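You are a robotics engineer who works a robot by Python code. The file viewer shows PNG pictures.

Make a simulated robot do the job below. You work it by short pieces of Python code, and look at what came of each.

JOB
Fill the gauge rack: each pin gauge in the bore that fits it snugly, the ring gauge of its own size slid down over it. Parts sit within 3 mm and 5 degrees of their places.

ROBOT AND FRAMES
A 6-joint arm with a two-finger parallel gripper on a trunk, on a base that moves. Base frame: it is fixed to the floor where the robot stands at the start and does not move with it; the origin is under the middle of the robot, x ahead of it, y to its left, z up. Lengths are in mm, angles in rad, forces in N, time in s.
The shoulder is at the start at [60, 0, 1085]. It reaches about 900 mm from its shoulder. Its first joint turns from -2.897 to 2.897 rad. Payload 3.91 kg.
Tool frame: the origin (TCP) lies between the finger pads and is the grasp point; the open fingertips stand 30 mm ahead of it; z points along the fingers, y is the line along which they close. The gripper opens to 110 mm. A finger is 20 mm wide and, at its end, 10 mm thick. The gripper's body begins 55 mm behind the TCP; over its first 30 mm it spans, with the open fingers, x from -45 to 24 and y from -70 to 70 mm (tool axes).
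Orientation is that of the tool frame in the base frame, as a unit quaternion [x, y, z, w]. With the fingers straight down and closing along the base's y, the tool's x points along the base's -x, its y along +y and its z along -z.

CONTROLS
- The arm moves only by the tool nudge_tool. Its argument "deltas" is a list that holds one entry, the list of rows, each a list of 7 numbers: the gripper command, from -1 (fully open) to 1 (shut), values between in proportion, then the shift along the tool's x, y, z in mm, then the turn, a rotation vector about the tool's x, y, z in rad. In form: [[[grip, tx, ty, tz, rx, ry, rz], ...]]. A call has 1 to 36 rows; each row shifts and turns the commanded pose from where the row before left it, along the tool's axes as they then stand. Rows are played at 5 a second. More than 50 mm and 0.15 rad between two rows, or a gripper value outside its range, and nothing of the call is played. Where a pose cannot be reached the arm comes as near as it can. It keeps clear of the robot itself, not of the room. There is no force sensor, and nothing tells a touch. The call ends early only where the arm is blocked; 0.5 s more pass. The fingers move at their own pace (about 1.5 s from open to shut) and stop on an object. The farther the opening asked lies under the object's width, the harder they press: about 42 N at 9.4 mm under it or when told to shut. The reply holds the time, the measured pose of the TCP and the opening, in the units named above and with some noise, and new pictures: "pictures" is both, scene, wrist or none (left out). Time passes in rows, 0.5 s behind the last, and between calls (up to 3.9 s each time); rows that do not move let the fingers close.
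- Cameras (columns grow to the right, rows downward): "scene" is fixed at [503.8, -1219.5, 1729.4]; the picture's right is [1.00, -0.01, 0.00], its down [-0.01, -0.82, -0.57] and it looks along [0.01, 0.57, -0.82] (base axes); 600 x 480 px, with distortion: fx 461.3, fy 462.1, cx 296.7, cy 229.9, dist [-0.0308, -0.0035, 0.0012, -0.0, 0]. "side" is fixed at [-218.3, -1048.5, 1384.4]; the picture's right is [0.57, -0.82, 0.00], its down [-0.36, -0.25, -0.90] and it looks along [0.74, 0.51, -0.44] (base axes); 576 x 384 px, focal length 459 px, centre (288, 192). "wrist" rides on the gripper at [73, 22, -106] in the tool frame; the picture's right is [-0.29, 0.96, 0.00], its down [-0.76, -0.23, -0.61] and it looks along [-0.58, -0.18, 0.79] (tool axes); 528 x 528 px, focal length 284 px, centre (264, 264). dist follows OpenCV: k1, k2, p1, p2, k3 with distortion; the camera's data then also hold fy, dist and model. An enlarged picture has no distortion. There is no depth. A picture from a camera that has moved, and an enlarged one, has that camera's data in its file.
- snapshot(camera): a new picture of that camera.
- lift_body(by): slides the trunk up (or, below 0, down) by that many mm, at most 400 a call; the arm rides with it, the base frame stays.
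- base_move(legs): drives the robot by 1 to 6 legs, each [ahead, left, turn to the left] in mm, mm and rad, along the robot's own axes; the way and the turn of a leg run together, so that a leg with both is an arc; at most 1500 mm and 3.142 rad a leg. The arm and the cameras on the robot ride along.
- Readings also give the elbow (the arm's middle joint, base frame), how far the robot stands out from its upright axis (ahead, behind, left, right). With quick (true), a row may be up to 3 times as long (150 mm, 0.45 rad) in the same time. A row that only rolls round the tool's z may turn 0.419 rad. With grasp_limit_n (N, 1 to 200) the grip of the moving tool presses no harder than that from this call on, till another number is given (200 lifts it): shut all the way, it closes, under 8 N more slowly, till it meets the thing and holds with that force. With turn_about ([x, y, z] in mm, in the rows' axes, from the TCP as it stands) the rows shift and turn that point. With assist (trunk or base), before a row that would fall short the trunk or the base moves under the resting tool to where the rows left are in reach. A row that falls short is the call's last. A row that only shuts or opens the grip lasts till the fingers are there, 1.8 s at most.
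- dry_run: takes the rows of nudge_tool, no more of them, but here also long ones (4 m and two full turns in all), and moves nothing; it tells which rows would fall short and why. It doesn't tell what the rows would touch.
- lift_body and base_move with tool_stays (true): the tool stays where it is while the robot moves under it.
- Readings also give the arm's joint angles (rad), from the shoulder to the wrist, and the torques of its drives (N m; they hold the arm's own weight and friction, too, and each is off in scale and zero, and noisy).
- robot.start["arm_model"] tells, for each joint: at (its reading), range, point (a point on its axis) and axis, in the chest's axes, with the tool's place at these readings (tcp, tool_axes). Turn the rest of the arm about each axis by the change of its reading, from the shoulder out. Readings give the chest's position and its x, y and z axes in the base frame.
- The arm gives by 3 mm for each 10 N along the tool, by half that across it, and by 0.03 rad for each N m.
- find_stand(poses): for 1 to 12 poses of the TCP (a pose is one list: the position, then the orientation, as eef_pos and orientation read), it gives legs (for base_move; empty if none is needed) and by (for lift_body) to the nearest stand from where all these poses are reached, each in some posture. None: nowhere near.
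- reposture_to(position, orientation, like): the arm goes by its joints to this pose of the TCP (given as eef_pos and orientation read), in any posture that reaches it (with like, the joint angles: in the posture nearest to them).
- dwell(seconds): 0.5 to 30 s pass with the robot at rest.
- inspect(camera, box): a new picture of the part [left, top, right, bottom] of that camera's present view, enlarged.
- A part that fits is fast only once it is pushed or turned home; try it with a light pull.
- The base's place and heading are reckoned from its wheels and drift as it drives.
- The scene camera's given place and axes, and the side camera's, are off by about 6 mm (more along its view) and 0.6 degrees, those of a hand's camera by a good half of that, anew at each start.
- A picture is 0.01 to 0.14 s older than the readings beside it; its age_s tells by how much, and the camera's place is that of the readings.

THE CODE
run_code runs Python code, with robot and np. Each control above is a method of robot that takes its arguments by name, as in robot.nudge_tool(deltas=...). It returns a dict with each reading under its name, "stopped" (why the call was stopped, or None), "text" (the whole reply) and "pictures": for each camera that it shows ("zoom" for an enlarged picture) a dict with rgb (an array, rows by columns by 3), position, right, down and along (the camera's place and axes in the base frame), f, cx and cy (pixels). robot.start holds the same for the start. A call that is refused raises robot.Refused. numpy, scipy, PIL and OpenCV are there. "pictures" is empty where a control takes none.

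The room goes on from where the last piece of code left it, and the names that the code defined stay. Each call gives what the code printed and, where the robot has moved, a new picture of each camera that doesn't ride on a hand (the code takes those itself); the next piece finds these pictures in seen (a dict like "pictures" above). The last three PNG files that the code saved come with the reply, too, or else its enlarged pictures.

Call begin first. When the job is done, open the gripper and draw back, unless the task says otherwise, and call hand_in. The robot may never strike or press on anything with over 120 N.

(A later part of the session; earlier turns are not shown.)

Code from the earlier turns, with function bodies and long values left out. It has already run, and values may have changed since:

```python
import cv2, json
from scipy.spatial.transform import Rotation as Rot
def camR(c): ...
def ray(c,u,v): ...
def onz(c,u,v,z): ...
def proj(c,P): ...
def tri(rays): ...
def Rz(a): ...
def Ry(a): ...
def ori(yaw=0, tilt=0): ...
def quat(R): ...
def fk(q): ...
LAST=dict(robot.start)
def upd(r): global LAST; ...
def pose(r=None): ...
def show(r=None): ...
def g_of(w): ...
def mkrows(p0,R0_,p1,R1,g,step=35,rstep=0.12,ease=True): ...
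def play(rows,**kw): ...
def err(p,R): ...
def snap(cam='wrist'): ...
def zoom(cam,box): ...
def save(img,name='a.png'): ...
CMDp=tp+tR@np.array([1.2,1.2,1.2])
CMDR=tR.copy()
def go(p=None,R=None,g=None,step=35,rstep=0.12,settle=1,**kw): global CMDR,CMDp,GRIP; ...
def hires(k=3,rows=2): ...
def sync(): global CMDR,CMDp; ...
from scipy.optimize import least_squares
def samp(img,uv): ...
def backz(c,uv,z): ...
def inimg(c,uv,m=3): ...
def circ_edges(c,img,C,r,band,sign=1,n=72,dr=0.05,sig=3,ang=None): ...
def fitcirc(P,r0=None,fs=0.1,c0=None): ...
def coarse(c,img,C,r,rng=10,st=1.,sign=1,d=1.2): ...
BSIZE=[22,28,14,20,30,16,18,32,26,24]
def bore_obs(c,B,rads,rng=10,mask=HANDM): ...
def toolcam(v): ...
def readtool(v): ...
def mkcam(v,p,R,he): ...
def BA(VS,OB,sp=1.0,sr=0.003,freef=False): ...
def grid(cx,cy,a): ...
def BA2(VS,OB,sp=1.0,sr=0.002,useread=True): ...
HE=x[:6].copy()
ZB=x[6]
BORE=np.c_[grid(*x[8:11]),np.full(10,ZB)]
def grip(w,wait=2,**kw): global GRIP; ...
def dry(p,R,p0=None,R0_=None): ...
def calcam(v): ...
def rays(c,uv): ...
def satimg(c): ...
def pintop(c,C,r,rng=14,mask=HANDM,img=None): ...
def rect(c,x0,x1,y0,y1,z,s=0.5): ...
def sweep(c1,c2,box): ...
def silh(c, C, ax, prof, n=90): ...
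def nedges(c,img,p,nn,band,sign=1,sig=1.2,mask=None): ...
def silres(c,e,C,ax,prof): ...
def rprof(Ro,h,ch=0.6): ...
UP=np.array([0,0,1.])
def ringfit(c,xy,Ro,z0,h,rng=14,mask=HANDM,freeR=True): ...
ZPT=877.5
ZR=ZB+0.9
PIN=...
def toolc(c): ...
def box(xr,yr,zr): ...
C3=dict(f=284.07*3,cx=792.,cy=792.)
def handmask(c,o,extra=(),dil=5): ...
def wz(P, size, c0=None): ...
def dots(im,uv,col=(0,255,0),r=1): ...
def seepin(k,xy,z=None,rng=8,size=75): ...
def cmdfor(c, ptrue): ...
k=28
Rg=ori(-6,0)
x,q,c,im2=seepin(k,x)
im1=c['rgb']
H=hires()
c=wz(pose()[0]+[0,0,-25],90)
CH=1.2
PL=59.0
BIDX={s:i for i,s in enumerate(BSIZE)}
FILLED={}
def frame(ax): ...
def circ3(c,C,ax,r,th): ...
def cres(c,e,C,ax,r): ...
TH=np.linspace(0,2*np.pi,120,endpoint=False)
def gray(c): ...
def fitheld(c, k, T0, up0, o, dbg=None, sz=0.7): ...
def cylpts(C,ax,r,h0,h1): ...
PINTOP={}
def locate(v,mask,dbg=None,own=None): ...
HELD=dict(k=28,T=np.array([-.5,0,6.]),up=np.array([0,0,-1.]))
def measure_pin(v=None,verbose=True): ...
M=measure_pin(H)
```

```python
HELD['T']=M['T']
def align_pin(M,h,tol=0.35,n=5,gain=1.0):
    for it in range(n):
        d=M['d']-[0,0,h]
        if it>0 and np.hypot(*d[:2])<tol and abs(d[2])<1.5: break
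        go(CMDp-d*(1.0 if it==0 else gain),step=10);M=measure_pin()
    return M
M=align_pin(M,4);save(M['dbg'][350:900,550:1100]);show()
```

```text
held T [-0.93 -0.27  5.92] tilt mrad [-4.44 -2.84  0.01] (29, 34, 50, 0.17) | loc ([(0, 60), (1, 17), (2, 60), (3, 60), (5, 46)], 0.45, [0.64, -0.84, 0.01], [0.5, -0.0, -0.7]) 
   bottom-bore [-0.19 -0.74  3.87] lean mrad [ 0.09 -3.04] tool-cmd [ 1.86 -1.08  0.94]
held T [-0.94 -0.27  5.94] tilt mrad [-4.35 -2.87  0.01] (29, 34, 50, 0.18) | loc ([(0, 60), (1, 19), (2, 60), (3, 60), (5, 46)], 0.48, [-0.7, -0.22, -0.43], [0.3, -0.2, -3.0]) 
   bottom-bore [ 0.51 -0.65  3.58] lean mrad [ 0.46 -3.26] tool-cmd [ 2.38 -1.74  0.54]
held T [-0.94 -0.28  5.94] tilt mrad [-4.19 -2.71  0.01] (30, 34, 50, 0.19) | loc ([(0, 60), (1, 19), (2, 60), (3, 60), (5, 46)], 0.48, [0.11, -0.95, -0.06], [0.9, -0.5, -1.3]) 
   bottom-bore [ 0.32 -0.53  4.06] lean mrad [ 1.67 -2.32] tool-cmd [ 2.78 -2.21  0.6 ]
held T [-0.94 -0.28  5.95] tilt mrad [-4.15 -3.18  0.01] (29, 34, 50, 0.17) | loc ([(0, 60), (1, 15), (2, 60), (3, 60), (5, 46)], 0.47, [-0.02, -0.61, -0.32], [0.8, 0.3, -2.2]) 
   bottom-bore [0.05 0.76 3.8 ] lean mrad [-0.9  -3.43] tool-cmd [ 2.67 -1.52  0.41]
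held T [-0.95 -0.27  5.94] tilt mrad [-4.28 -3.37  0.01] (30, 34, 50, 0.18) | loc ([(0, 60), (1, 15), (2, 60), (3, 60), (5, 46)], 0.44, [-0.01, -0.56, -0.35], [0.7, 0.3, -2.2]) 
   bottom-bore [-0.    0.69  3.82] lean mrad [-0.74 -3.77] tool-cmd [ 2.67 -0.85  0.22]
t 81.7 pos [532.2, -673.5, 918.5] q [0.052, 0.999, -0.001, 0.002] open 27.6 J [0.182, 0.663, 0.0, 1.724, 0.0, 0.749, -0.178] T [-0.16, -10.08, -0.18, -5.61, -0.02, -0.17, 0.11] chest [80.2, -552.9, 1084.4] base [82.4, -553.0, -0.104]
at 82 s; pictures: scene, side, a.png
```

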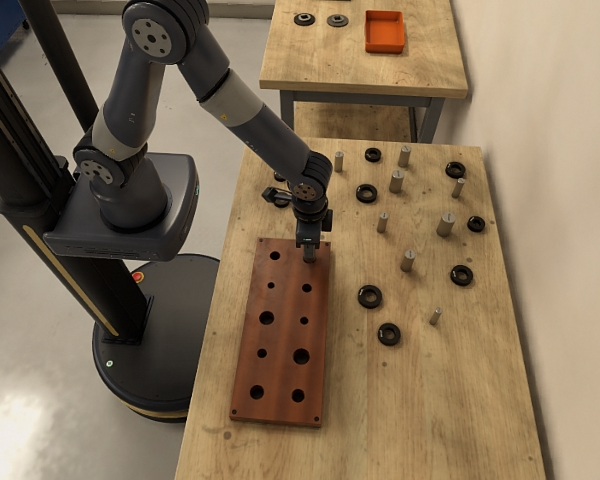

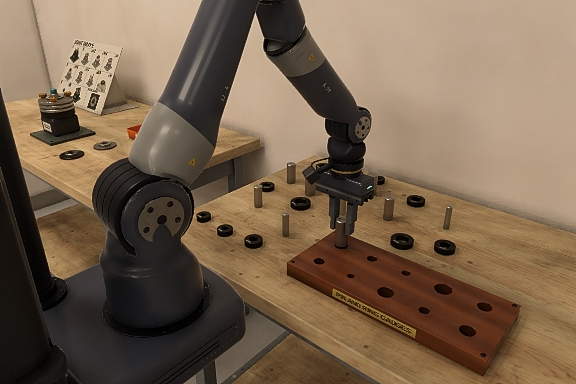

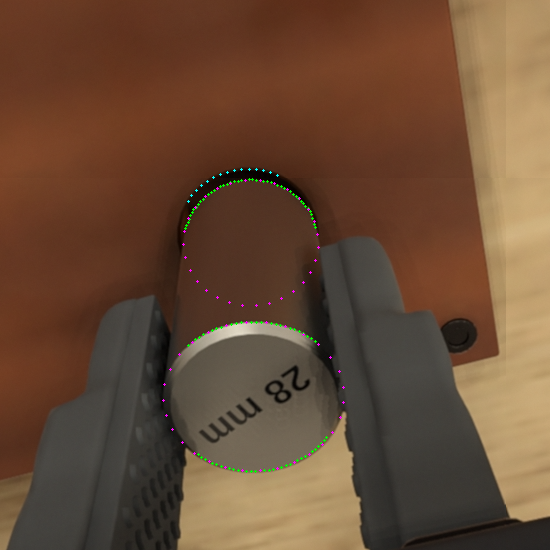

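```python
def fittop(c,k,T0,up,o,dbg=None,sz=0.7,bands=(2.5,1.2,0.6)):
    ct=c;m=o;Bl=c['rgb'][...,2].astype(float);S=satimg(c);r=k/2;x=np.zeros(3)
    px=c['f']/np.linalg.norm(T0-c['position'])
    for band in bands:
        p,nn,w=circ3(ct,T0+x,up,r,TH)
        e1,g1=nedges(ct,Bl,p[w>.45],nn[w>.45],band*px,-1,mask=m)
        e2,g2=nedges(ct,S,p[w<-.5],nn[w<-.5],band*px,1,mask=m)
        e1=e1[g1>2];e2=e2[g2>4]
        f=lambda x:np.r_[cres(ct,e1,T0+x,up,r)/.15,cres(ct,e2,T0+x,up,r-.1)/.3,(x@up)/sz*3,x/30]
        s=least_squares(f,x,loss='cauchy',f_scale=max(1,band*1.5));x=s.x
    if dbg is not None:
        dots(dbg,e1);dots(dbg,e2)
    return T0+x,(len(e1),len(e2),round(float(np.median(np.abs(s.fun))),2))
def check_in(M0):
    v=hires();k=HELD['k'];o=LAST['opening'];dbg=v['rgb'].copy()
    T,info=fittop(toolc(v),k,M0['T'],M0['u'],handmask(v,o,dil=3),dbg,sz=3)
    m=handmask(v,o,[cylpts(M0['Bt'],M0['u'],k/2+2.5,0,PL)],dil=4)
    c=locate(v,m,dbg);p,R=c['tool'];Tw=p+R@T
    d=Tw-np.r_[BORE[BIDX[k]][:2],ZR+PL-CH]
    print('  top-bore',d,'slip',T-M0['T'],'tool-cmd',p-CMDp,'T',LAST['joint torques'],info,c['info'][1])
    return dict(c=c,d=d,slip=T-M0['T'],off=p-CMDp,dbg=dbg,Tw=Tw)
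off0=M['c']['tool'][0]-CMDp;print(off0)
go(CMDp+[0,0,-7],step=2.5);N=check_in(M)
if abs(N['off'][2]-off0[2])<1.2 and np.linalg.norm(N['slip'])<1.2:
    go(CMDp+[0,0,-8],step=3);N=check_in(M)
save(N['dbg'][350:900,550:1100])
```

```text
[ 2.67 -0.85  0.22]
  top-bore [-0.66  0.35 -2.48] slip [ 0.14  0.02 -0.25] tool-cmd [ 2.18 -0.99  0.68] T [-1.03, -9.64, -0.02, -3.34, 0.33, 0.85, 0.13] (30, 34, 0.14) 0.47
  top-bore [ -0.63   0.27 -10.95] slip [ 0.32  0.03 -0.57] tool-cmd [ 2.41 -1.11 -0.12] T [-0.21, -9.73, -0.16, -4.37, 0.23, 0.46, 0.07] (30, 34, 0.23) 0.42
at 85 s; pictures: scene, side, a.png
```

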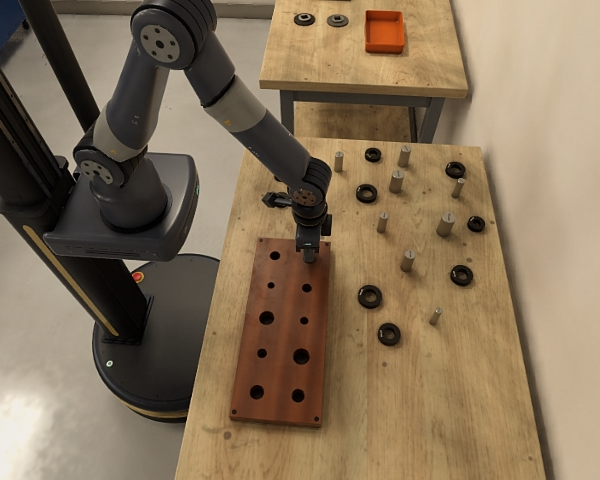

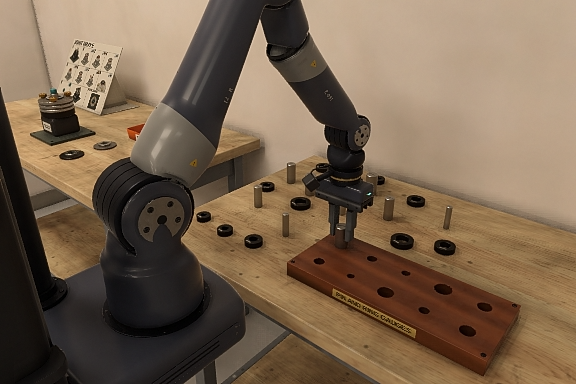

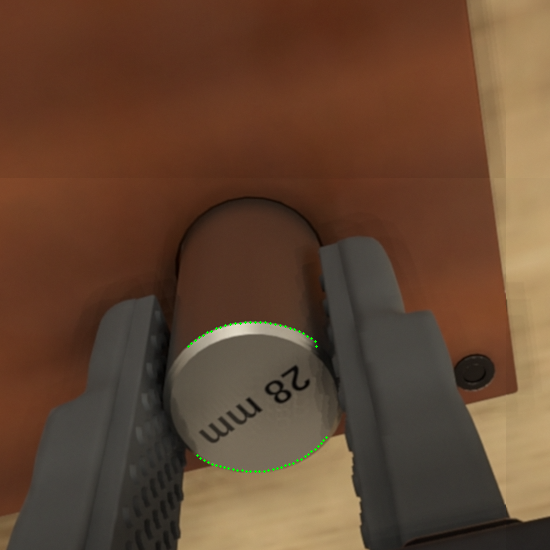

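```python
go(CMDp+[0.6,0,-8],step=3);N=check_in(M)
for i in range(4):
    go(CMDp+[0,0,-1.5],step=3);N=check_in(M)
    if N['off'][2]>1.3 or N['slip'][2]<-1.3: break
save(N['dbg'][350:900,550:1100])
```

```text
top-bore [ -1.18   0.59 -16.61] slip [ 0.74  0.21 -1.4 ] tool-cmd [ 1.64 -0.99  1.4 ] T [-0.86, -9.38, -0.13, -3.0, 0.37, 1.12, 0.11] (29, 34, 0.15) 0.38
  top-bore [ -1.2    0.78 -18.07] slip [ 1.02  0.3  -1.92] tool-cmd [ 1.89 -0.93  0.92] T [-0.62, -9.42, -0.16, -3.89, 0.64, 0.71, 0.02] (29, 34, 0.13) 0.37
at 86 s; pictures: scene, side, a.png
```

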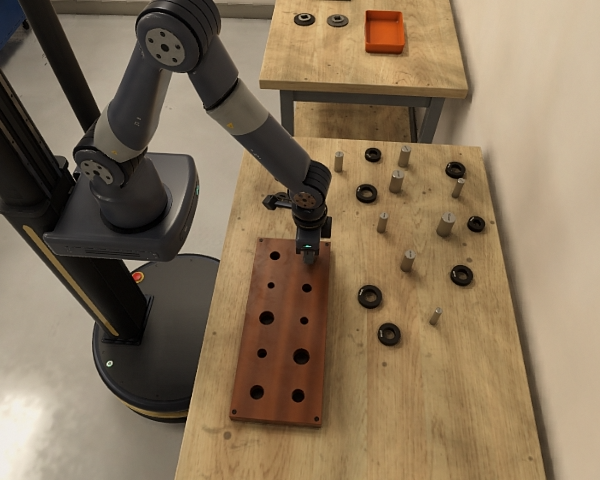

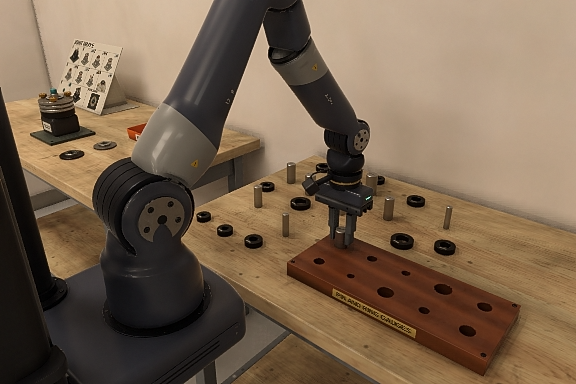

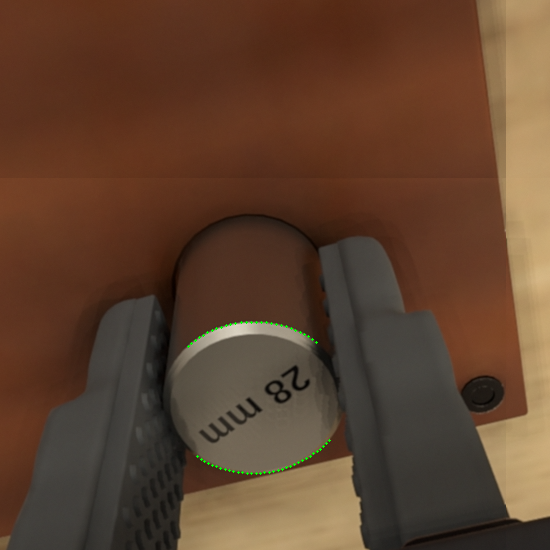

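```python
def nearedge(v,k,T,up,o,dbg=None,band=2.5):
    # shift of the held pin's top along its axis (and across), from the sharp near edge alone
    ct=toolc(v);m=handmask(v,o,dil=3);Bl=v['rgb'][...,2].astype(float);x=np.zeros(2);yv=np.array([0,1.,0])
    for b in (band,0.8):
        p,nn,w=circ3(ct,T+x[0]*up+x[1]*yv,up,k/2,TH)
        e,g=nedges(ct,Bl,p[w>.45],nn[w>.45],b*v['f']/150,-1,mask=m);e=e[g>2]
        x=least_squares(lambda x:np.r_[cres(ct,e,T+x[0]*up+x[1]*yv,up,k/2)/.15,x/5],x,loss='cauchy',f_scale=max(1,2*b)).x
    if dbg is not None: dots(dbg,e)
    return x
def check_in(M0):
    v=hires();k=HELD['k'];o=LAST['opening'];dbg=v['rgb'].copy()
    sl=nearedge(v,k,M0['T'],M0['u'],o,dbg)
    m=handmask(v,o,[cylpts(M0['Bt'],M0['u'],k/2+2.5,0,PL)],dil=4)
    c=locate(v,m,dbg);p,R=c['tool'];Tw=p+R@(M0['T']+sl[0]*M0['u'])
    d=Tw-np.r_[BORE[BIDX[k]][:2],ZR+PL-CH]
    print('  top-bore',d,'slip',sl,'tool-cmd',p-CMDp,'T',LAST['joint torques'],c['info'][1])
    return dict(c=c,d=d,slip=sl[0],off=p-CMDp,dbg=dbg,Tw=Tw)
N=check_in(M)
for i in range(4):
    go(CMDp+[0,0,-1.5],step=3);N=check_in(M)
    if N['off'][2]>2.0 or N['slip']>1: break
save(N['dbg'][350:900,550:1100])
```

```text
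top-bore [ -0.2    0.36 -19.99] slip [-0.02 -0.01] tool-cmd [ 1.9  -0.94  0.93] T [-0.62, -9.42, -0.16, -3.89, 0.64, 0.71, 0.02] 0.37
  top-bore [ -0.33   0.32 -21.42] slip [-0.02 -0.  ] tool-cmd [ 1.76 -0.98  1.  ] T [-0.91, -9.13, -0.19, -2.6, 0.53, 1.12, 0.05] 0.34
  top-bore [ -0.32   0.31 -21.73] slip [-0.01  0.  ] tool-cmd [ 1.77 -0.99  2.18] T [-0.96, -8.36, -0.11, -2.16, 0.44, 1.08, 0.09] 0.37
at 87 s; pictures: scene, side, a.png
```

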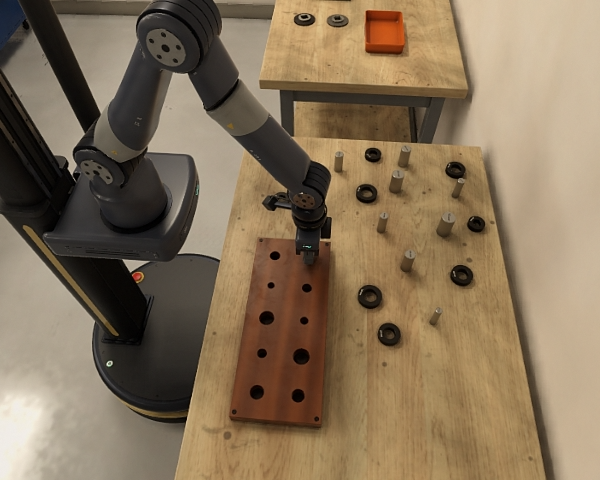

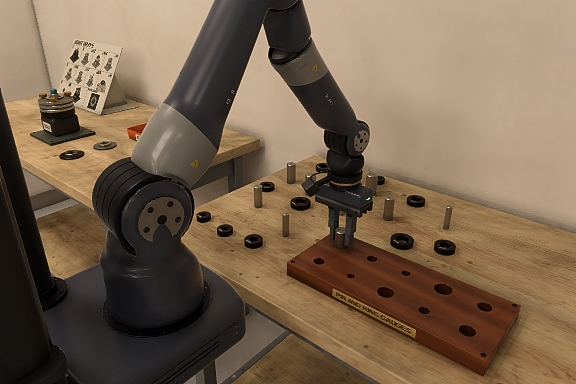

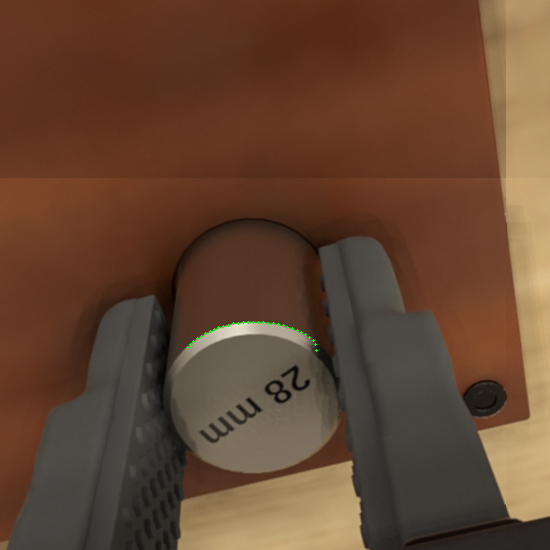

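```python
def seated(i,verbose=True):
    # height of the pin's top, taking it to stand on its bore's axis
    k=BSIZE[i];FILLED.setdefault(i,'pin');PINTOP.pop(i,None)
    v=hires();m=handmask(v,LAST['opening'],dil=4);dbg=v['rgb'].copy();c=locate(v,m,dbg)
    Bl=v['rgb'][...,2].astype(float);x=np.zeros(2);T=np.r_[BORE[i][:2],ZR-21.8+PL-CH];yv=c['tool'][1][:,1]
    for b in (3,0.8):
        p,nn,w=circ3(c,T+x[0]*UP+x[1]*yv,UP,k/2,TH)
        e,g=nedges(c,Bl,p[w>.3],nn[w>.3],b*v['f']/150,-1,mask=m);e=e[g>2]
        x=least_squares(lambda x:np.r_[cres(c,e,T+x[0]*UP+x[1]*yv,UP,k/2)/.15,x/5],x,loss='cauchy',f_scale=max(1,2*b)).x
    dots(dbg,e);PINTOP[i]=T+x[0]*UP+x[1]*yv
    print('seated',k,'dz,dy',x,len(e),c['info']);return dbg,x
go(CMDp+[0,0,1.0]);grip(k+16,wait=2)
go(CMDp+[0,0,40],step=15)
dbg,x=seated(1);save(dbg[0:900,150:1200]);show()
```

```text
seated 28 dz,dy [0.83 0.14] 49 ([(0, 60), (2, 60), (3, 60), (4, 16), (5, 47)], 0.34, [0.11, -0.22, -0.26], [-0.1, 0.1, 1.0])
t 89.8 pos [530.8, -675.4, 933.2] q [0.052, 0.999, -0.001, 0.001] open 43.6 J [0.183, 0.632, 0.0, 1.721, 0.0, 0.785, -0.18] T [-0.22, -9.06, -0.14, -5.43, -0.04, -0.04, 0.1] chest [79.0, -553.3, 1084.9] base [82.4, -553.0, -0.104]
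at 90 s; pictures: scene, side, a.png
```

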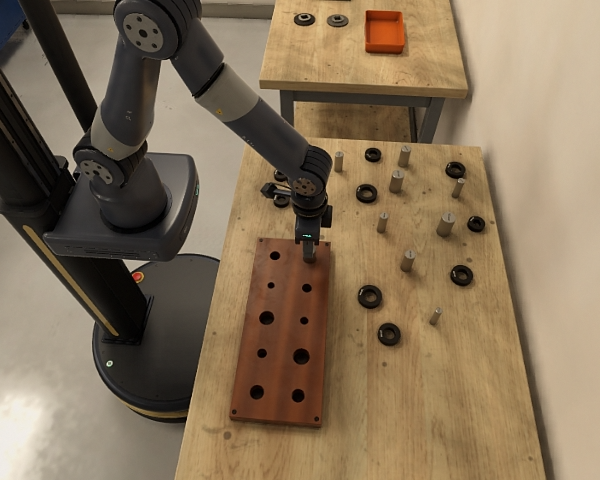

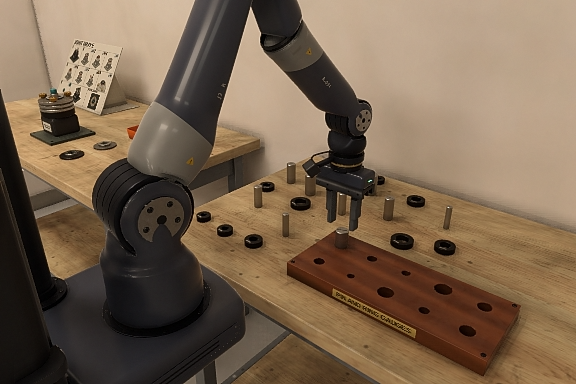

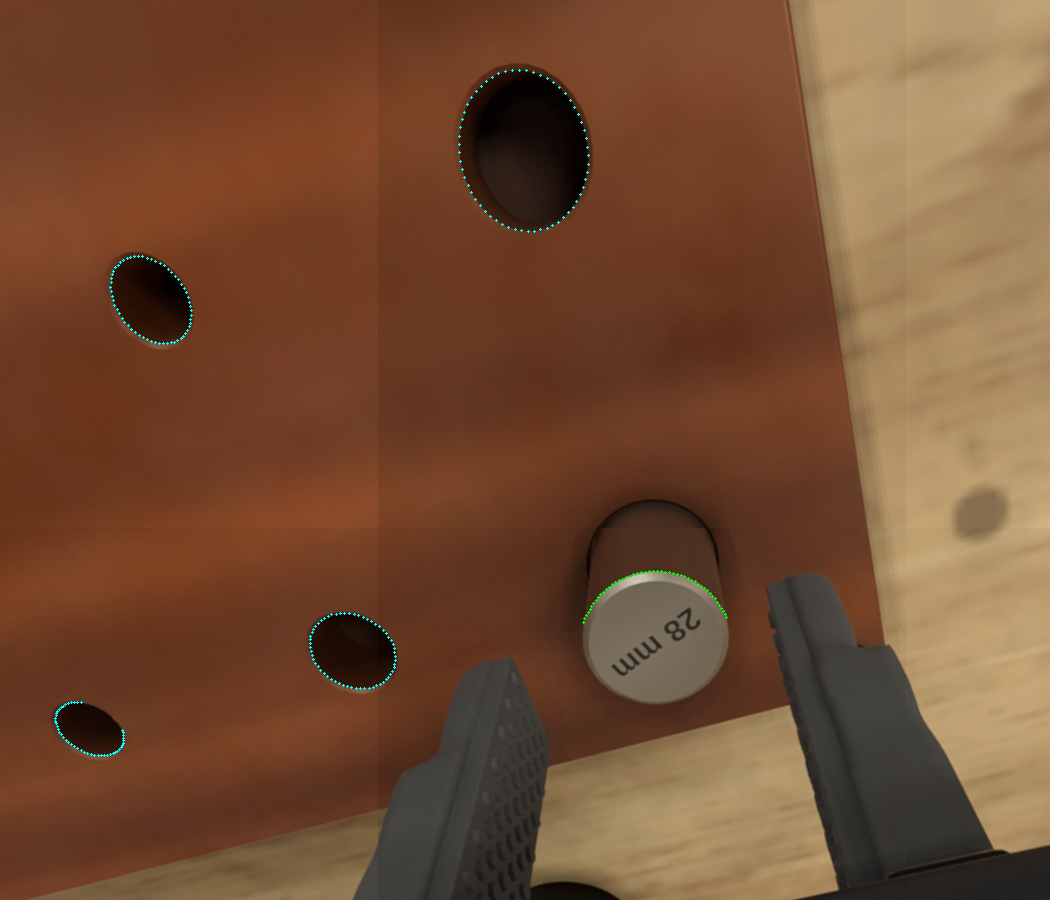

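```python
PL=60.;ZT=819.3;ZPT=ZT+PL-CH;DEPTH=22.;ZC=978
def fitheld(c,k,T0,up0,o,dbg=None,sz=0.6,far=0.6):
    ct=toolc(c);m=handmask(c,o,dil=3);G=gray(c);Bl=c['rgb'][...,2].astype(float);S=satimg(c)
    a,b=frame(up0);r=k/2;x=np.zeros(5)
    def par(x):
        u=up0+x[3]*a+x[4]*b;u/=np.linalg.norm(u);T=T0+x[:3];return T,u,T-u*(PL-2*CH)
    px=c['f']/150.
    for band in (2.5,1.2,0.6):
        T,u,Bc=par(x)
        p,nn,w=circ3(ct,T,u,r,TH)
        e1,g1=nedges(ct,Bl,p[w>.4],nn[w>.4],band*px,-1,mask=m)
        e2,g2=nedges(ct,S,p[w<-.5],nn[w<-.5],max(band,1)*px,1,mask=m)
        p,nn,w=circ3(ct,Bc,u,r,TH)
        e3,g3=nedges(ct,G,p[w>.25],nn[w>.25],band*px,-1,mask=m)
        e1=e1[g1>2];e2=e2[g2>4];e3=e3[g3>1.0]
        def f(x):
            T,u,Bc=par(x)
            return np.r_[cres(ct,e1,T,u,r)/.15,np.minimum(cres(ct,e2,T,u,r-.1),cres(ct,e2,T+CH*u,u,r-CH))/far/2,cres(ct,e3,Bc,u,r)/.15,x[3:]/0.02]
        def f2(x): 
            y=f(x);fs=max(1,band*1.5);return np.r_[np.sign(y)*fs*np.sqrt(np.log1p((y/fs)**2)),(x[:3]@up0)/sz*2]
        s=least_squares(f2,x,x_scale=[1,1,1,.02,.02]);x=s.x
    T,u,Bc=par(x)
    if dbg is not None:
        for e in (e1,e2,e3): dots(dbg,e,(0,255,0))
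        for C in (T,Bc): dots(dbg,circ3(ct,C,u,r,TH[::4])[0],(255,0,255))
    return T,u,Bc-u*CH,(len(e1),len(e2),len(e3),round(float(np.median(np.abs(s.fun))),2))
def seepin(k,xy,rng=8,size=80):
    c=wz(np.r_[xy[:2],ZPT-15],size);m=handmask(c,LAST['opening']);im=c['rgb'].copy()
    o=pintop(c,np.r_[xy[:2],ZPT],k/2,rng,mask=m)
    if o is None: save(im,'fail.png');raise RuntimeError('pin not seen')
    T,info=fittop(c,k,np.r_[o[1][:2],ZPT],UP,m,im,sz=0.1,bands=(1.5,0.7))
    dots(im,circ3(c,T-UP*(PL-2*CH),UP,k/2,TH[::4])[0],(255,0,255))
    return T,info,c,im
def travel(p,R,z=ZC,g=None):
    if CMDp[2]<z-1: go([CMDp[0],CMDp[1],z],step=25,settle=0)
    r=dry([p[0],p[1],max(z,p[2])],R)
    if 'every row' not in r['text']: raise RuntimeError(r['text'])
    go([p[0],p[1],max(z,p[2])],R,g=g,settle=0)
    if p[2]<z: go(p,step=25)
def pick_pin(k,yaw=-6,tilt=0,F=30):
    global HELD
    R=ori(yaw,tilt);tcp=lambda xy:np.r_[xy[:2],ZPT+CH-14]-R@[0,0,18.]
    if abs(LAST['opening']-(k+24))>3: grip(k+24,wait=1)
    travel(tcp(PIN[k])+[0,0,42],R)
    x,q,c,im1=seepin(k,PIN[k]);print('seen',x,q)
    go(cmdfor(c,tcp(x)),step=15);zs=[]
    for it in range(3):
        x,q,c,im2=seepin(k,x,rng=4);d=tcp(x)-c['tool'][0];zs.append(c['tool'][0][2]-CMDp[2]);print('  seen',x,q,'d',d)
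        if abs(d@R[:,1])<0.8 and np.hypot(*d[:2])<1.3 and abs(d[2])<1.5: break
        if it<2: go(CMDp+d*[1,1,.7])
    p,Rt=c['tool'];o=grip(None,wait=3,grasp_limit_n=F);print('opening',o)
    assert k-3.5<o<k+1
    T=Rt.T@(x-p);T[1]=0;HELD=dict(k=k,T=T,up=Rt.T@UP,R=R,F=F);print('T',T,'z samples',np.round(zs,2))
    go(CMDp+[0,0,20],step=10,settle=0)
    save(np.hstack([im1,im2]),'pick.png')
def to_bore(R=None,h=12):
    k=HELD['k'];R=HELD['R'] if R is None else R;i=BIDX[k]
    Bt=HELD['T']-HELD['up']*(PL-CH)
    travel(np.r_[BORE[i][:2],ZR+h]-R@Bt-[1.5,-0.8,0.5],R)
    M=measure_pin();return M
pick_pin(16,F=22);M=to_bore();save(M['dbg'][0:900,150:1200])
```

```text
seen [ 540.6  -524.95  878.09] (42, 40, 0.45)
  seen [ 540.74 -524.58  878.09] (37, 40, 0.4) d [-0.09  1.04  1.33]
  seen [ 540.42 -524.73  878.09] (37, 40, 0.32) d [-0.35 -0.58 -1.07]
opening 15.6
T [0.31 0.   6.28] z samples [-0.77  0.7 ]
held T [ 0.36 -2.03  6.34] tilt mrad [  9.25 -29.59   0.53] (25, 23, 48, 0.24) | loc ([(3, 60), (4, 60), (5, 30), (6, 60), (7, 60), (9, 47)], 0.3, [1.21, -0.4, -0.26], [1.3, 0.1, -1.9]) 
   bottom-bore [ 0.48 -0.23 11.53] lean mrad [ -7.55 -27.95] tool-cmd [ 1.62 -0.46  0.06]
at 106 s; pictures: scene, side, pick.png, a.png
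```

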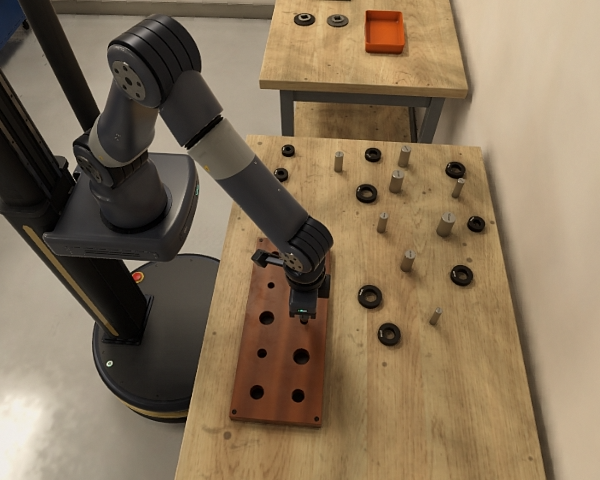

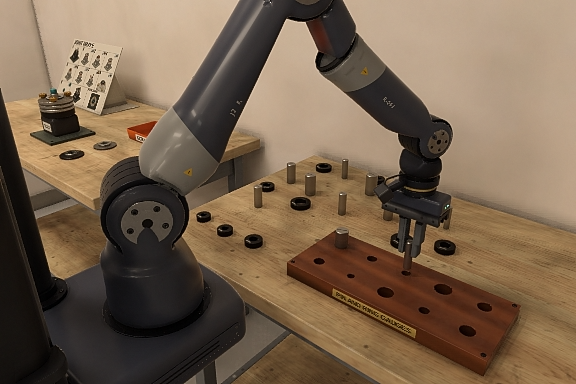

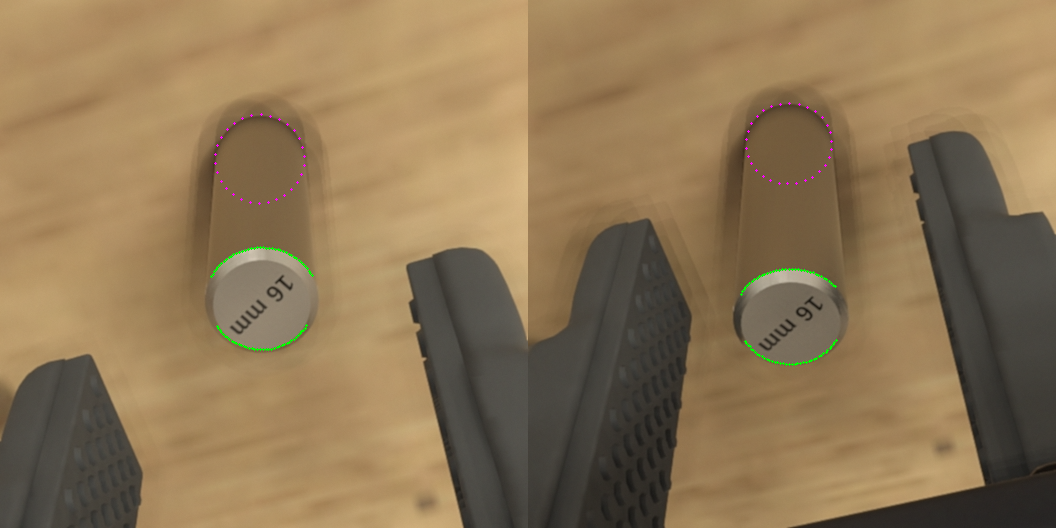

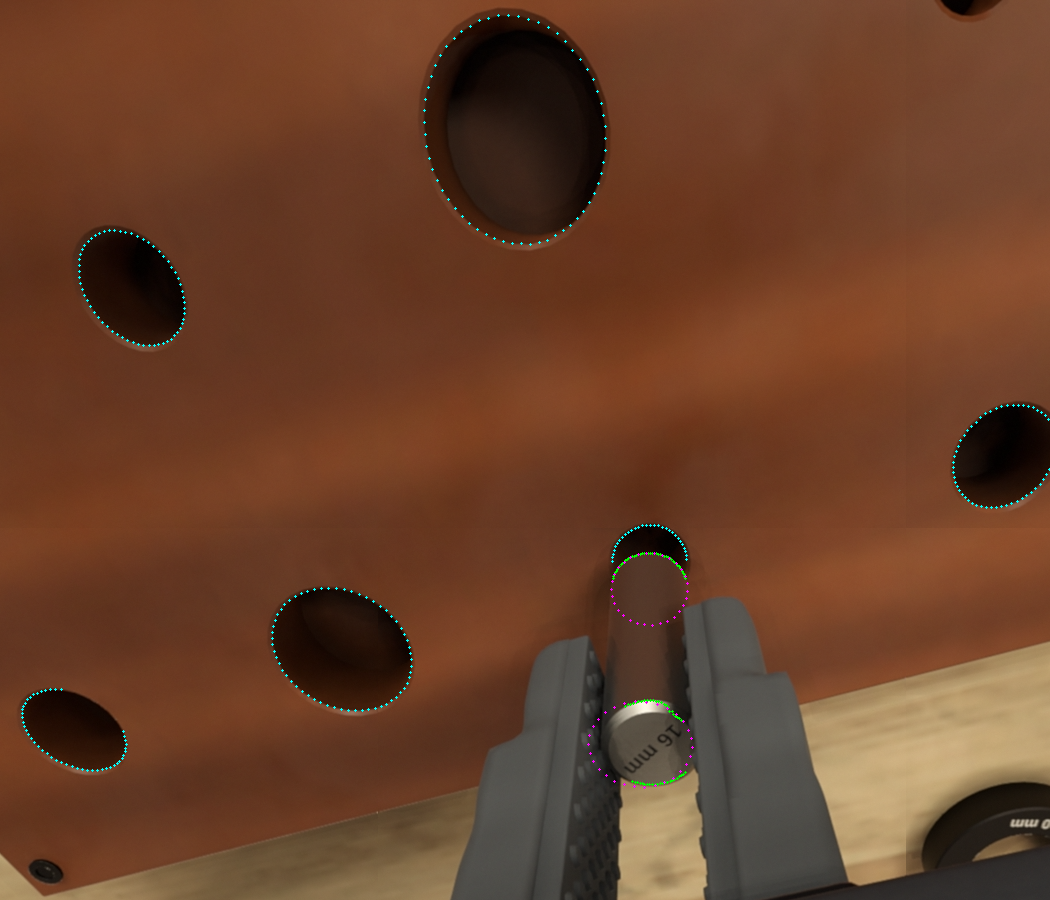

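```python
def fitheld(c,k,T0,up0,o,dbg=None,sz=0.6,far=0.6):
    ct=toolc(c);m=handmask(c,o,dil=3);G=gray(c);Bl=c['rgb'][...,2].astype(float);S=satimg(c)
    T0=T0.copy();T0[1]=-0.25;up0=up0.copy();up0[1]=0;up0/=np.linalg.norm(up0)
    a=np.cross([0,1.,0],up0);b=np.array([0,1.,0]);r=k/2;x=np.zeros(5)
    def par(x):
        u=up0+x[3]*a+x[4]*b;u/=np.linalg.norm(u);T=T0+x[:3];return T,u,T-u*(PL-2*CH)
    px=c['f']/150.
    for band in (2.0,1.0,0.6):
        T,u,Bc=par(x)
        p,nn,w=circ3(ct,T,u,r,TH)
        e1,g1=nedges(ct,Bl,p[w>.55],nn[w>.55],band*px,-1,mask=m)
        e2,g2=nedges(ct,S,p[w<-.6],nn[w<-.6],max(band,1)*px,1,mask=m)
        p,nn,w=circ3(ct,Bc,u,r,TH)
        e3,g3=nedges(ct,G,p[w>.25],nn[w>.25],band*px,-1,mask=m)
        e1=e1[g1>2];e2=e2[g2>4];e3=e3[g3>1.0]
        def f(x):
            T,u,Bc=par(x)
            y=np.r_[cres(ct,e1,T,u,r)/.15,np.minimum(cres(ct,e2,T,u,r-.1),cres(ct,e2,T+CH*u,u,r-CH))/far/2,cres(ct,e3,Bc,u,r)/.15]
            fs=max(1,band*1.5);return np.r_[np.sign(y)*fs*np.sqrt(np.log1p((y/fs)**2)),(x[:3]@up0)/sz*2,x[1]/0.08,x[3]/0.01,x[4]/0.002]
        s=least_squares(f,x,x_scale=[1,1,1,.02,.02]);x=s.x
    T,u,Bc=par(x)
    if dbg is not None:
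        for e in (e1,e2,e3): dots(dbg,e,(0,255,0))
        for C in (T,Bc): dots(dbg,circ3(ct,C,u,r,TH[::4])[0],(255,0,255))
    return T,u,Bc-u*CH,(len(e1),len(e2),len(e3),round(float(np.median(np.abs(s.fun))),2))
def crop(M,name='a.png'): save(cv2.resize(M['dbg'][450:850,600:1000],None,fx=2,fy=2,interpolation=cv2.INTER_CUBIC),name)
M=measure_pin()
M=align_pin(M,3.5,tol=0.7,n=4);crop(M)
```

```text
held T [ 0.01 -0.25  6.42] tilt mrad [ 3.75  2.53 -0.01] (19, 25, 50, 0.19) | loc ([(3, 60), (4, 60), (5, 30), (6, 60), (7, 60), (9, 47)], 0.31, [1.21, -0.4, -0.25], [1.3, 0.1, -1.9]) 
   bottom-bore [ 0.5  -0.34 11.43] lean mrad [1.31 3.38] tool-cmd [ 1.62 -0.46  0.06]
held T [ 0.03 -0.25  6.37] tilt mrad [ 3.49  2.52 -0.01] (19, 25, 50, 0.14) | loc ([(3, 60), (4, 60), (5, 23), (6, 60), (7, 60), (9, 46)], 0.41, [-0.17, -0.37, -0.53], [-0.2, -0.2, -1.3]) 
   bottom-bore [ 0.63 -0.57  4.41] lean mrad [3.02 3.12] tool-cmd [ 2.38 -1.05  0.93]
held T [ 0.02 -0.24  6.4 ] tilt mrad [ 3.46  2.31 -0.01] (19, 25, 50, 0.14) | loc ([(3, 60), (4, 60), (5, 16), (6, 60), (7, 60), (9, 46)], 0.41, [0.53, -0.24, -0.53], [-1.0, 0.1, 0.4]) 
   bottom-bore [-0.61 -0.73  3.43] lean mrad [1.82 2.98] tool-cmd [ 1.67 -1.79  0.89]
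held T [ 0.03 -0.25  6.37] tilt mrad [ 3.51  2.44 -0.01] (19, 25, 50, 0.11) | loc ([(3, 60), (4, 60), (5, 19), (6, 60), (7, 60), (9, 46)], 0.35, [-0.03, -0.77, 0.33], [0.6, 0.6, -0.6]) 
   bottom-bore [0.17 0.35 3.67] lean mrad [1.59 3.33] tool-cmd [ 1.84 -1.42  1.03]
at 107 s; pictures: scene, side, a.png
```

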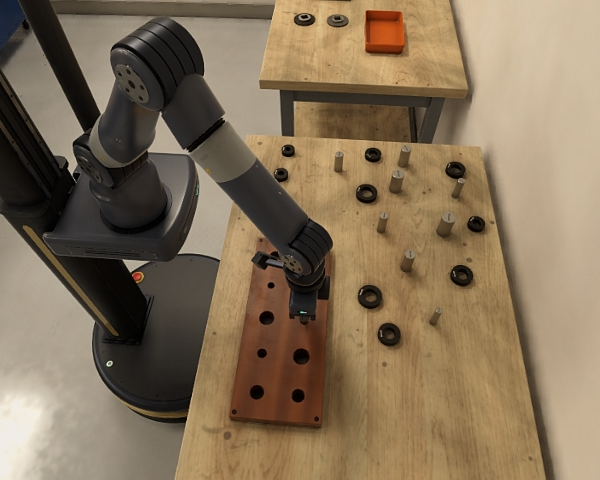

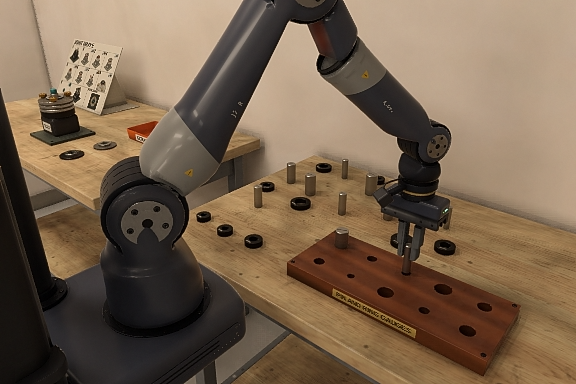

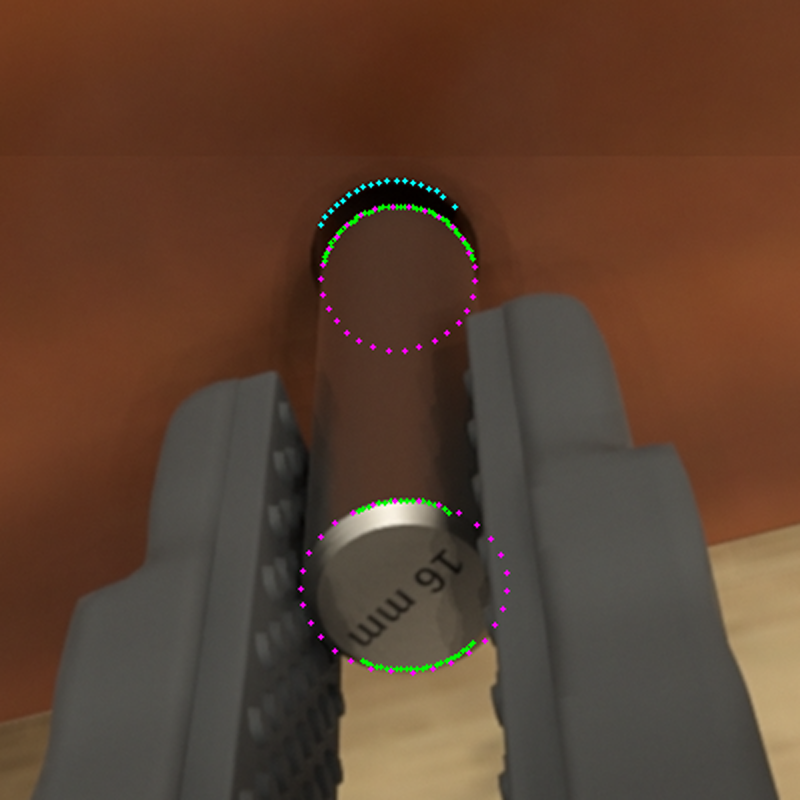

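```python
def nearedge(v,k,T,up,o,dbg=None,band=2.5):
    ct=toolc(v);m=handmask(v,o,dil=3);Bl=v['rgb'][...,2].astype(float);x=np.zeros(2);yv=np.array([0,1.,0])
    for b in (band,0.8):
        p,nn,w=circ3(ct,T+x[0]*up+x[1]*yv,up,k/2,TH)
        e,g=nedges(ct,Bl,p[w>.7],nn[w>.7],b*v['f']/150,-1,mask=m);e=e[g>2]
        x=least_squares(lambda x:np.r_[cres(ct,e,T+x[0]*up+x[1]*yv,up,k/2)/.15,x/[5,.1]],x,loss='cauchy',f_scale=max(1,2*b)).x
    if dbg is not None: dots(dbg,e)
    return x
def insert_pin(M):
    h=M['d'][2];z0=CMDp[2];k=HELD['k']
    for tgt in (-3.5,-11,-19.5):
        go(CMDp+[0,0,tgt-h],step=3);N=check_in(M);h=N['d'][2]
        if h>tgt+2.0 or abs(N['slip'])>1.2:
            print('STALL');crop(N);return None
    for i in range(4):
        go(CMDp+[0,0,-1.5],step=3);N=check_in(M);dh=N['d'][2]-h;h=N['d'][2]
        if dh>-0.45 and h<-21: break
    crop(N,'in.png')
    return N if h<-21 else None
def seated(i,verbose=True):
    k=BSIZE[i];FILLED.setdefault(i,'pin');PINTOP.pop(i,None)
    v=hires();m=handmask(v,LAST['opening'],dil=4);dbg=v['rgb'].copy();c=locate(v,m,dbg)
    Bl=v['rgb'][...,2].astype(float);x=np.zeros(2);T=np.r_[BORE[i][:2],ZR-DEPTH+PL-CH];yv=c['tool'][1][:,1]
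    for b in (2.5,0.8):
        p,nn,w=circ3(c,T+x[0]*UP+x[1]*yv,UP,k/2,TH)
        e,g=nedges(c,Bl,p[w>.4],nn[w>.4],b*v['f']/150,-1,mask=m);e=e[g>2]
        x=least_squares(lambda x:np.r_[cres(c,e,T+x[0]*UP+x[1]*yv,UP,k/2)/.15,x/[5,.3]],x,loss='cauchy',f_scale=max(1,2*b)).x
    dots(dbg,e);PINTOP[i]=T+x[0]*UP+x[1]*yv
    print('seated',k,'dz,dy',x,len(e),c['info']);return dbg,x
def release_pin():
    k=HELD['k'];go(CMDp+[0,0,1.0]);grip(k+16,wait=2)
    go(CMDp+[0,0,42],step=15)
    dbg,x=seated(BIDX[k]);save(dbg[0:900,150:1400],'seated.png')
N=insert_pin(M)
if N: release_pin()
```

```text
top-bore [ 0.35  0.66 -2.27] slip [-0.   -0.02] tool-cmd [ 1.94 -1.28  2.26] T [-0.77, -10.46, -0.08, -4.57, 0.22, 0.11, 0.13] 0.37
  top-bore [  0.05   0.49 -12.7 ] slip [ 0.03 -0.04] tool-cmd [ 1.62 -1.47  0.52] T [-0.51, -10.58, -0.13, -4.49, 0.48, 0.51, 0.04] 0.32
  top-bore [  0.35   0.39 -18.56] slip [ 0.04 -0.09] tool-cmd [ 1.94 -1.57  1.45] T [-1.14, -10.85, -0.04, -4.95, 0.67, -0.03, 0.1] 0.37
  top-bore [  0.34   0.38 -20.33] slip [ 0.03 -0.03] tool-cmd [ 1.94 -1.59  1.19] T [-1.21, -10.8, -0.11, -4.73, 0.72, 0.03, 0.07] 0.32
  top-bore [  0.38   0.39 -22.28] slip [ 0.01 -0.02] tool-cmd [ 1.98 -1.58  0.76] T [-1.14, -10.85, -0.15, -4.64, 0.66, -0.01, 0.09] 0.34
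  top-bore [  0.34   0.39 -22.33] slip [ 0.02 -0.03] tool-cmd [ 1.93 -1.58  2.21] T [-1.19, -9.61, -0.13, -3.76, 0.69, -0.03, 0.08] 0.36
seated 16 dz,dy [-0.17  0.24] 44 ([(2, 17), (3, 60), (4, 60), (6, 60), (7, 60), (8, 15), (9, 48)], 0.27, [0.05, -0.44, -0.18], [0.8, 0.1, 1.6])
at 115 s; pictures: scene, side, in.png, seated.png
```

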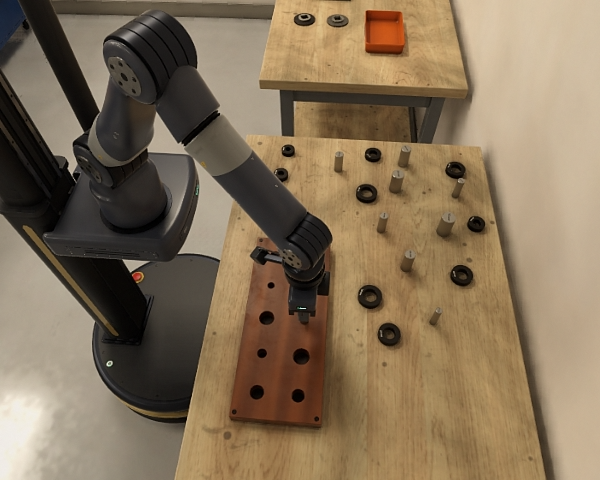

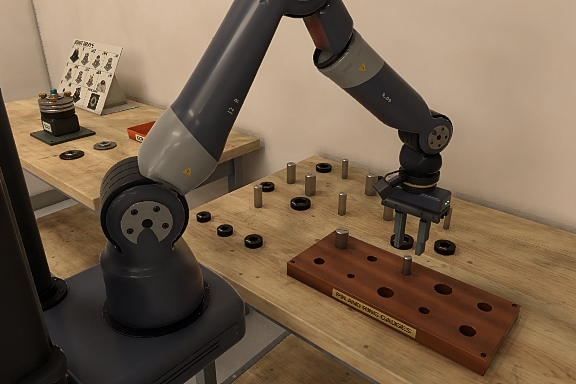

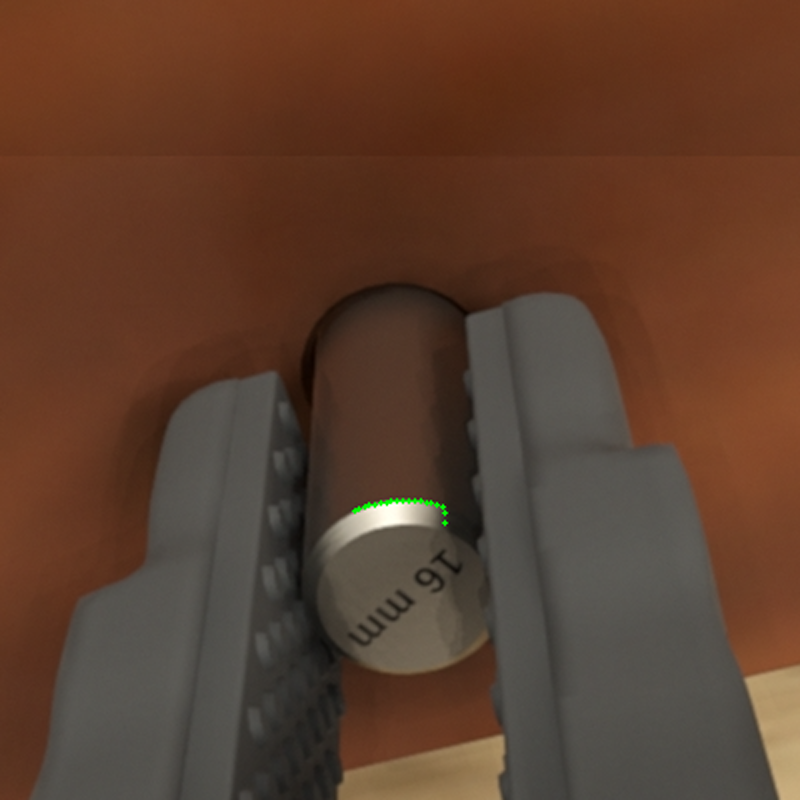

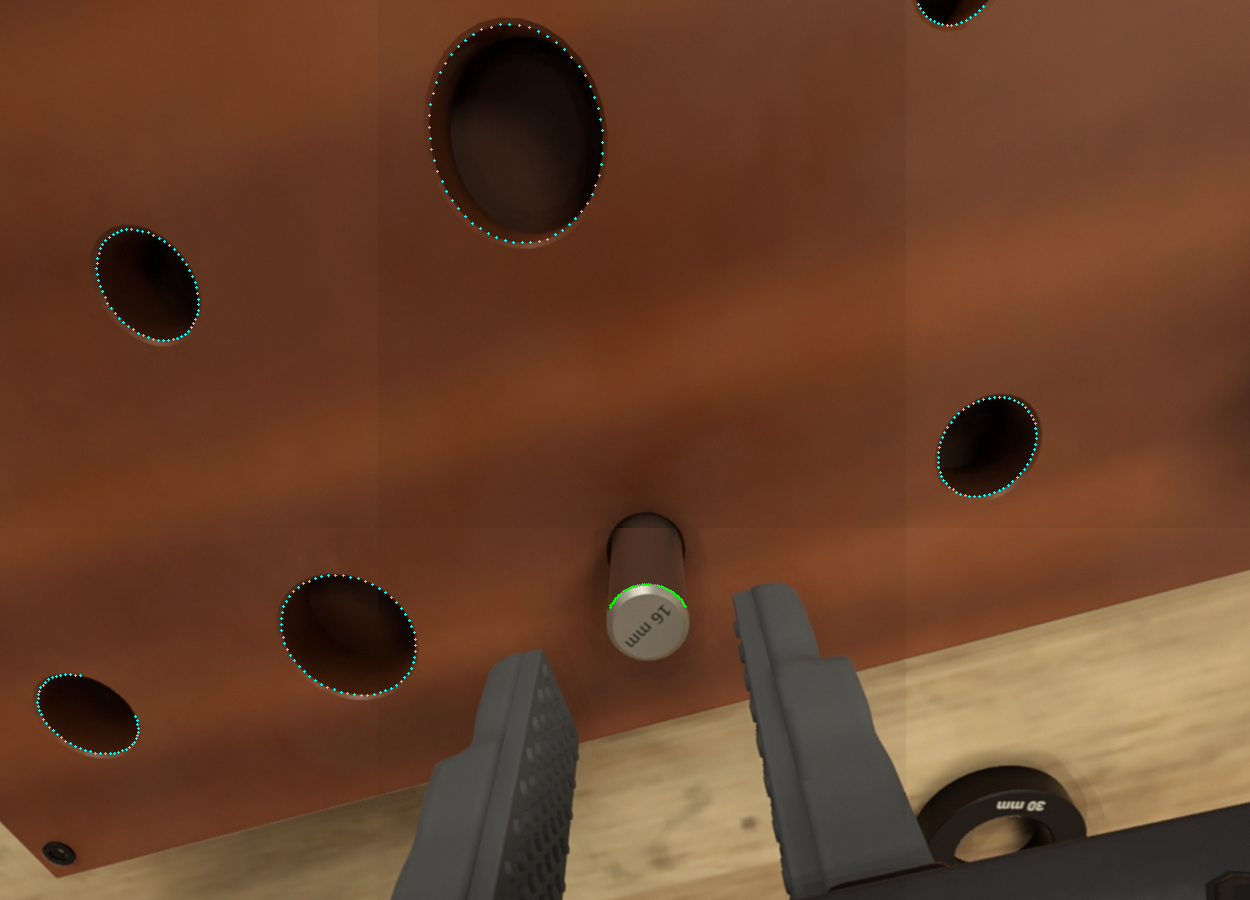

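```python
def place_pin(R=None):
    M=to_bore(R)
    assert M['info'][0]>=10 and M['info'][2]>=20 and M['info'][3]<0.6 and np.abs(M['uw'][:2]).max()<0.02 and M['c']['info'][1]<0.9, crop(M)
    M=align_pin(M,3.5,tol=0.7,n=5);crop(M,'al.png')
    assert np.hypot(*M['d'][:2])<1.2
    N=insert_pin(M)
    if N: release_pin()
    return M,N
pick_pin(20,F=25);M,N=place_pin()
```

```text
seen [ 710.37 -581.37  878.09] (42, 40, 0.41)
  seen [ 709.98 -581.29  878.09] (38, 40, 0.28) d [ 1.5  -0.71  1.5 ]
  seen [ 709.42 -580.43  878.09] (37, 40, 0.35) d [-1.03  0.02  1.29]
opening 19.8
T [1.04 0.   3.92] z samples [0.99 0.15]
held T [ 1.13 -0.2   4.15] tilt mrad [ 4.49  0.6  -0.01] (25, 28, 50, 0.19) | loc ([(0, 15), (1, 24), (1, 24), (2, 60), (3, 29), (4, 60), (5, 25), (5, 25), (7, 47)], 0.34, [-0.31, -0.21, 0.05], [-0.4, -0.5, -2.5]) 
   bottom-bore [ 1.25 -0.48 11.48] lean mrad [-1.26  0.9 ] tool-cmd [ 2.61 -0.89  0.21]
held T [ 1.13 -0.19  4.15] tilt mrad [ 4.34  0.42 -0.01] (26, 28, 50, 0.17) | loc ([(0, 17), (1, 24), (1, 24), (2, 60), (3, 17), (4, 60), (5, 25), (5, 25), (7, 46)], 0.37, [0.35, 0.12, -0.06], [0.3, 0.7, -0.8]) 
   bottom-bore [-0.16  0.28  3.99] lean mrad [-1.63  0.01] tool-cmd [ 2.42 -0.66  0.69]
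  top-bore [-0.08 -0.04 -3.97] slip [ 0. -0.] tool-cmd [ 2.61 -0.98  0.22] T [-0.08, -10.47, -0.09, -4.99, -0.03, -0.22, 0.02] 0.35
  top-bore [  0.06  -0.13 -11.39] slip [-0. -0.] tool-cmd [ 2.74 -1.07 -0.17] T [0.12, -10.73, -0.04, -5.07, 0.01, -0.15, 0.03] 0.33
  top-bore [  0.24  -0.16 -19.06] slip [-0.  0.] tool-cmd [ 2.93 -1.11  0.27] T [-0.25, -11.09, -0.08, -4.79, -0.05, -0.25, 0.1] 0.34
  top-bore [ -0.    -0.2  -20.96] slip [-0.  0.] tool-cmd [ 2.68 -1.14 -0.13] T [-0.09, -10.61, -0.11, -4.82, -0.02, -0.18, 0.08] 0.34
  top-bore [ -0.28  -0.23 -22.25] slip [-0.  0.] tool-cmd [ 2.4  -1.17  0.09] T [0.03, -10.41, -0.17, -4.6, -0.01, -0.22, 0.05] 0.34
  top-bore [  0.05  -0.29 -22.25] slip [-0.   -0.01] tool-cmd [ 2.74 -1.24  1.58] T [0.3, -9.13, -0.16, -3.45, -0.07, -0.16, 0.04] 0.34
seated 20 dz,dy [-0.09 -0.26] 44 ([(0, 21), (1, 24), (1, 24), (2, 60), (4, 60), (5, 24), (5, 24), (6, 14), (7, 48)], 0.26, [-0.44, -0.13, -0.35], [-0.5, 0.0, -0.4])
at 139 s; pictures: scene, side, al.png, in.png, seated.png
```

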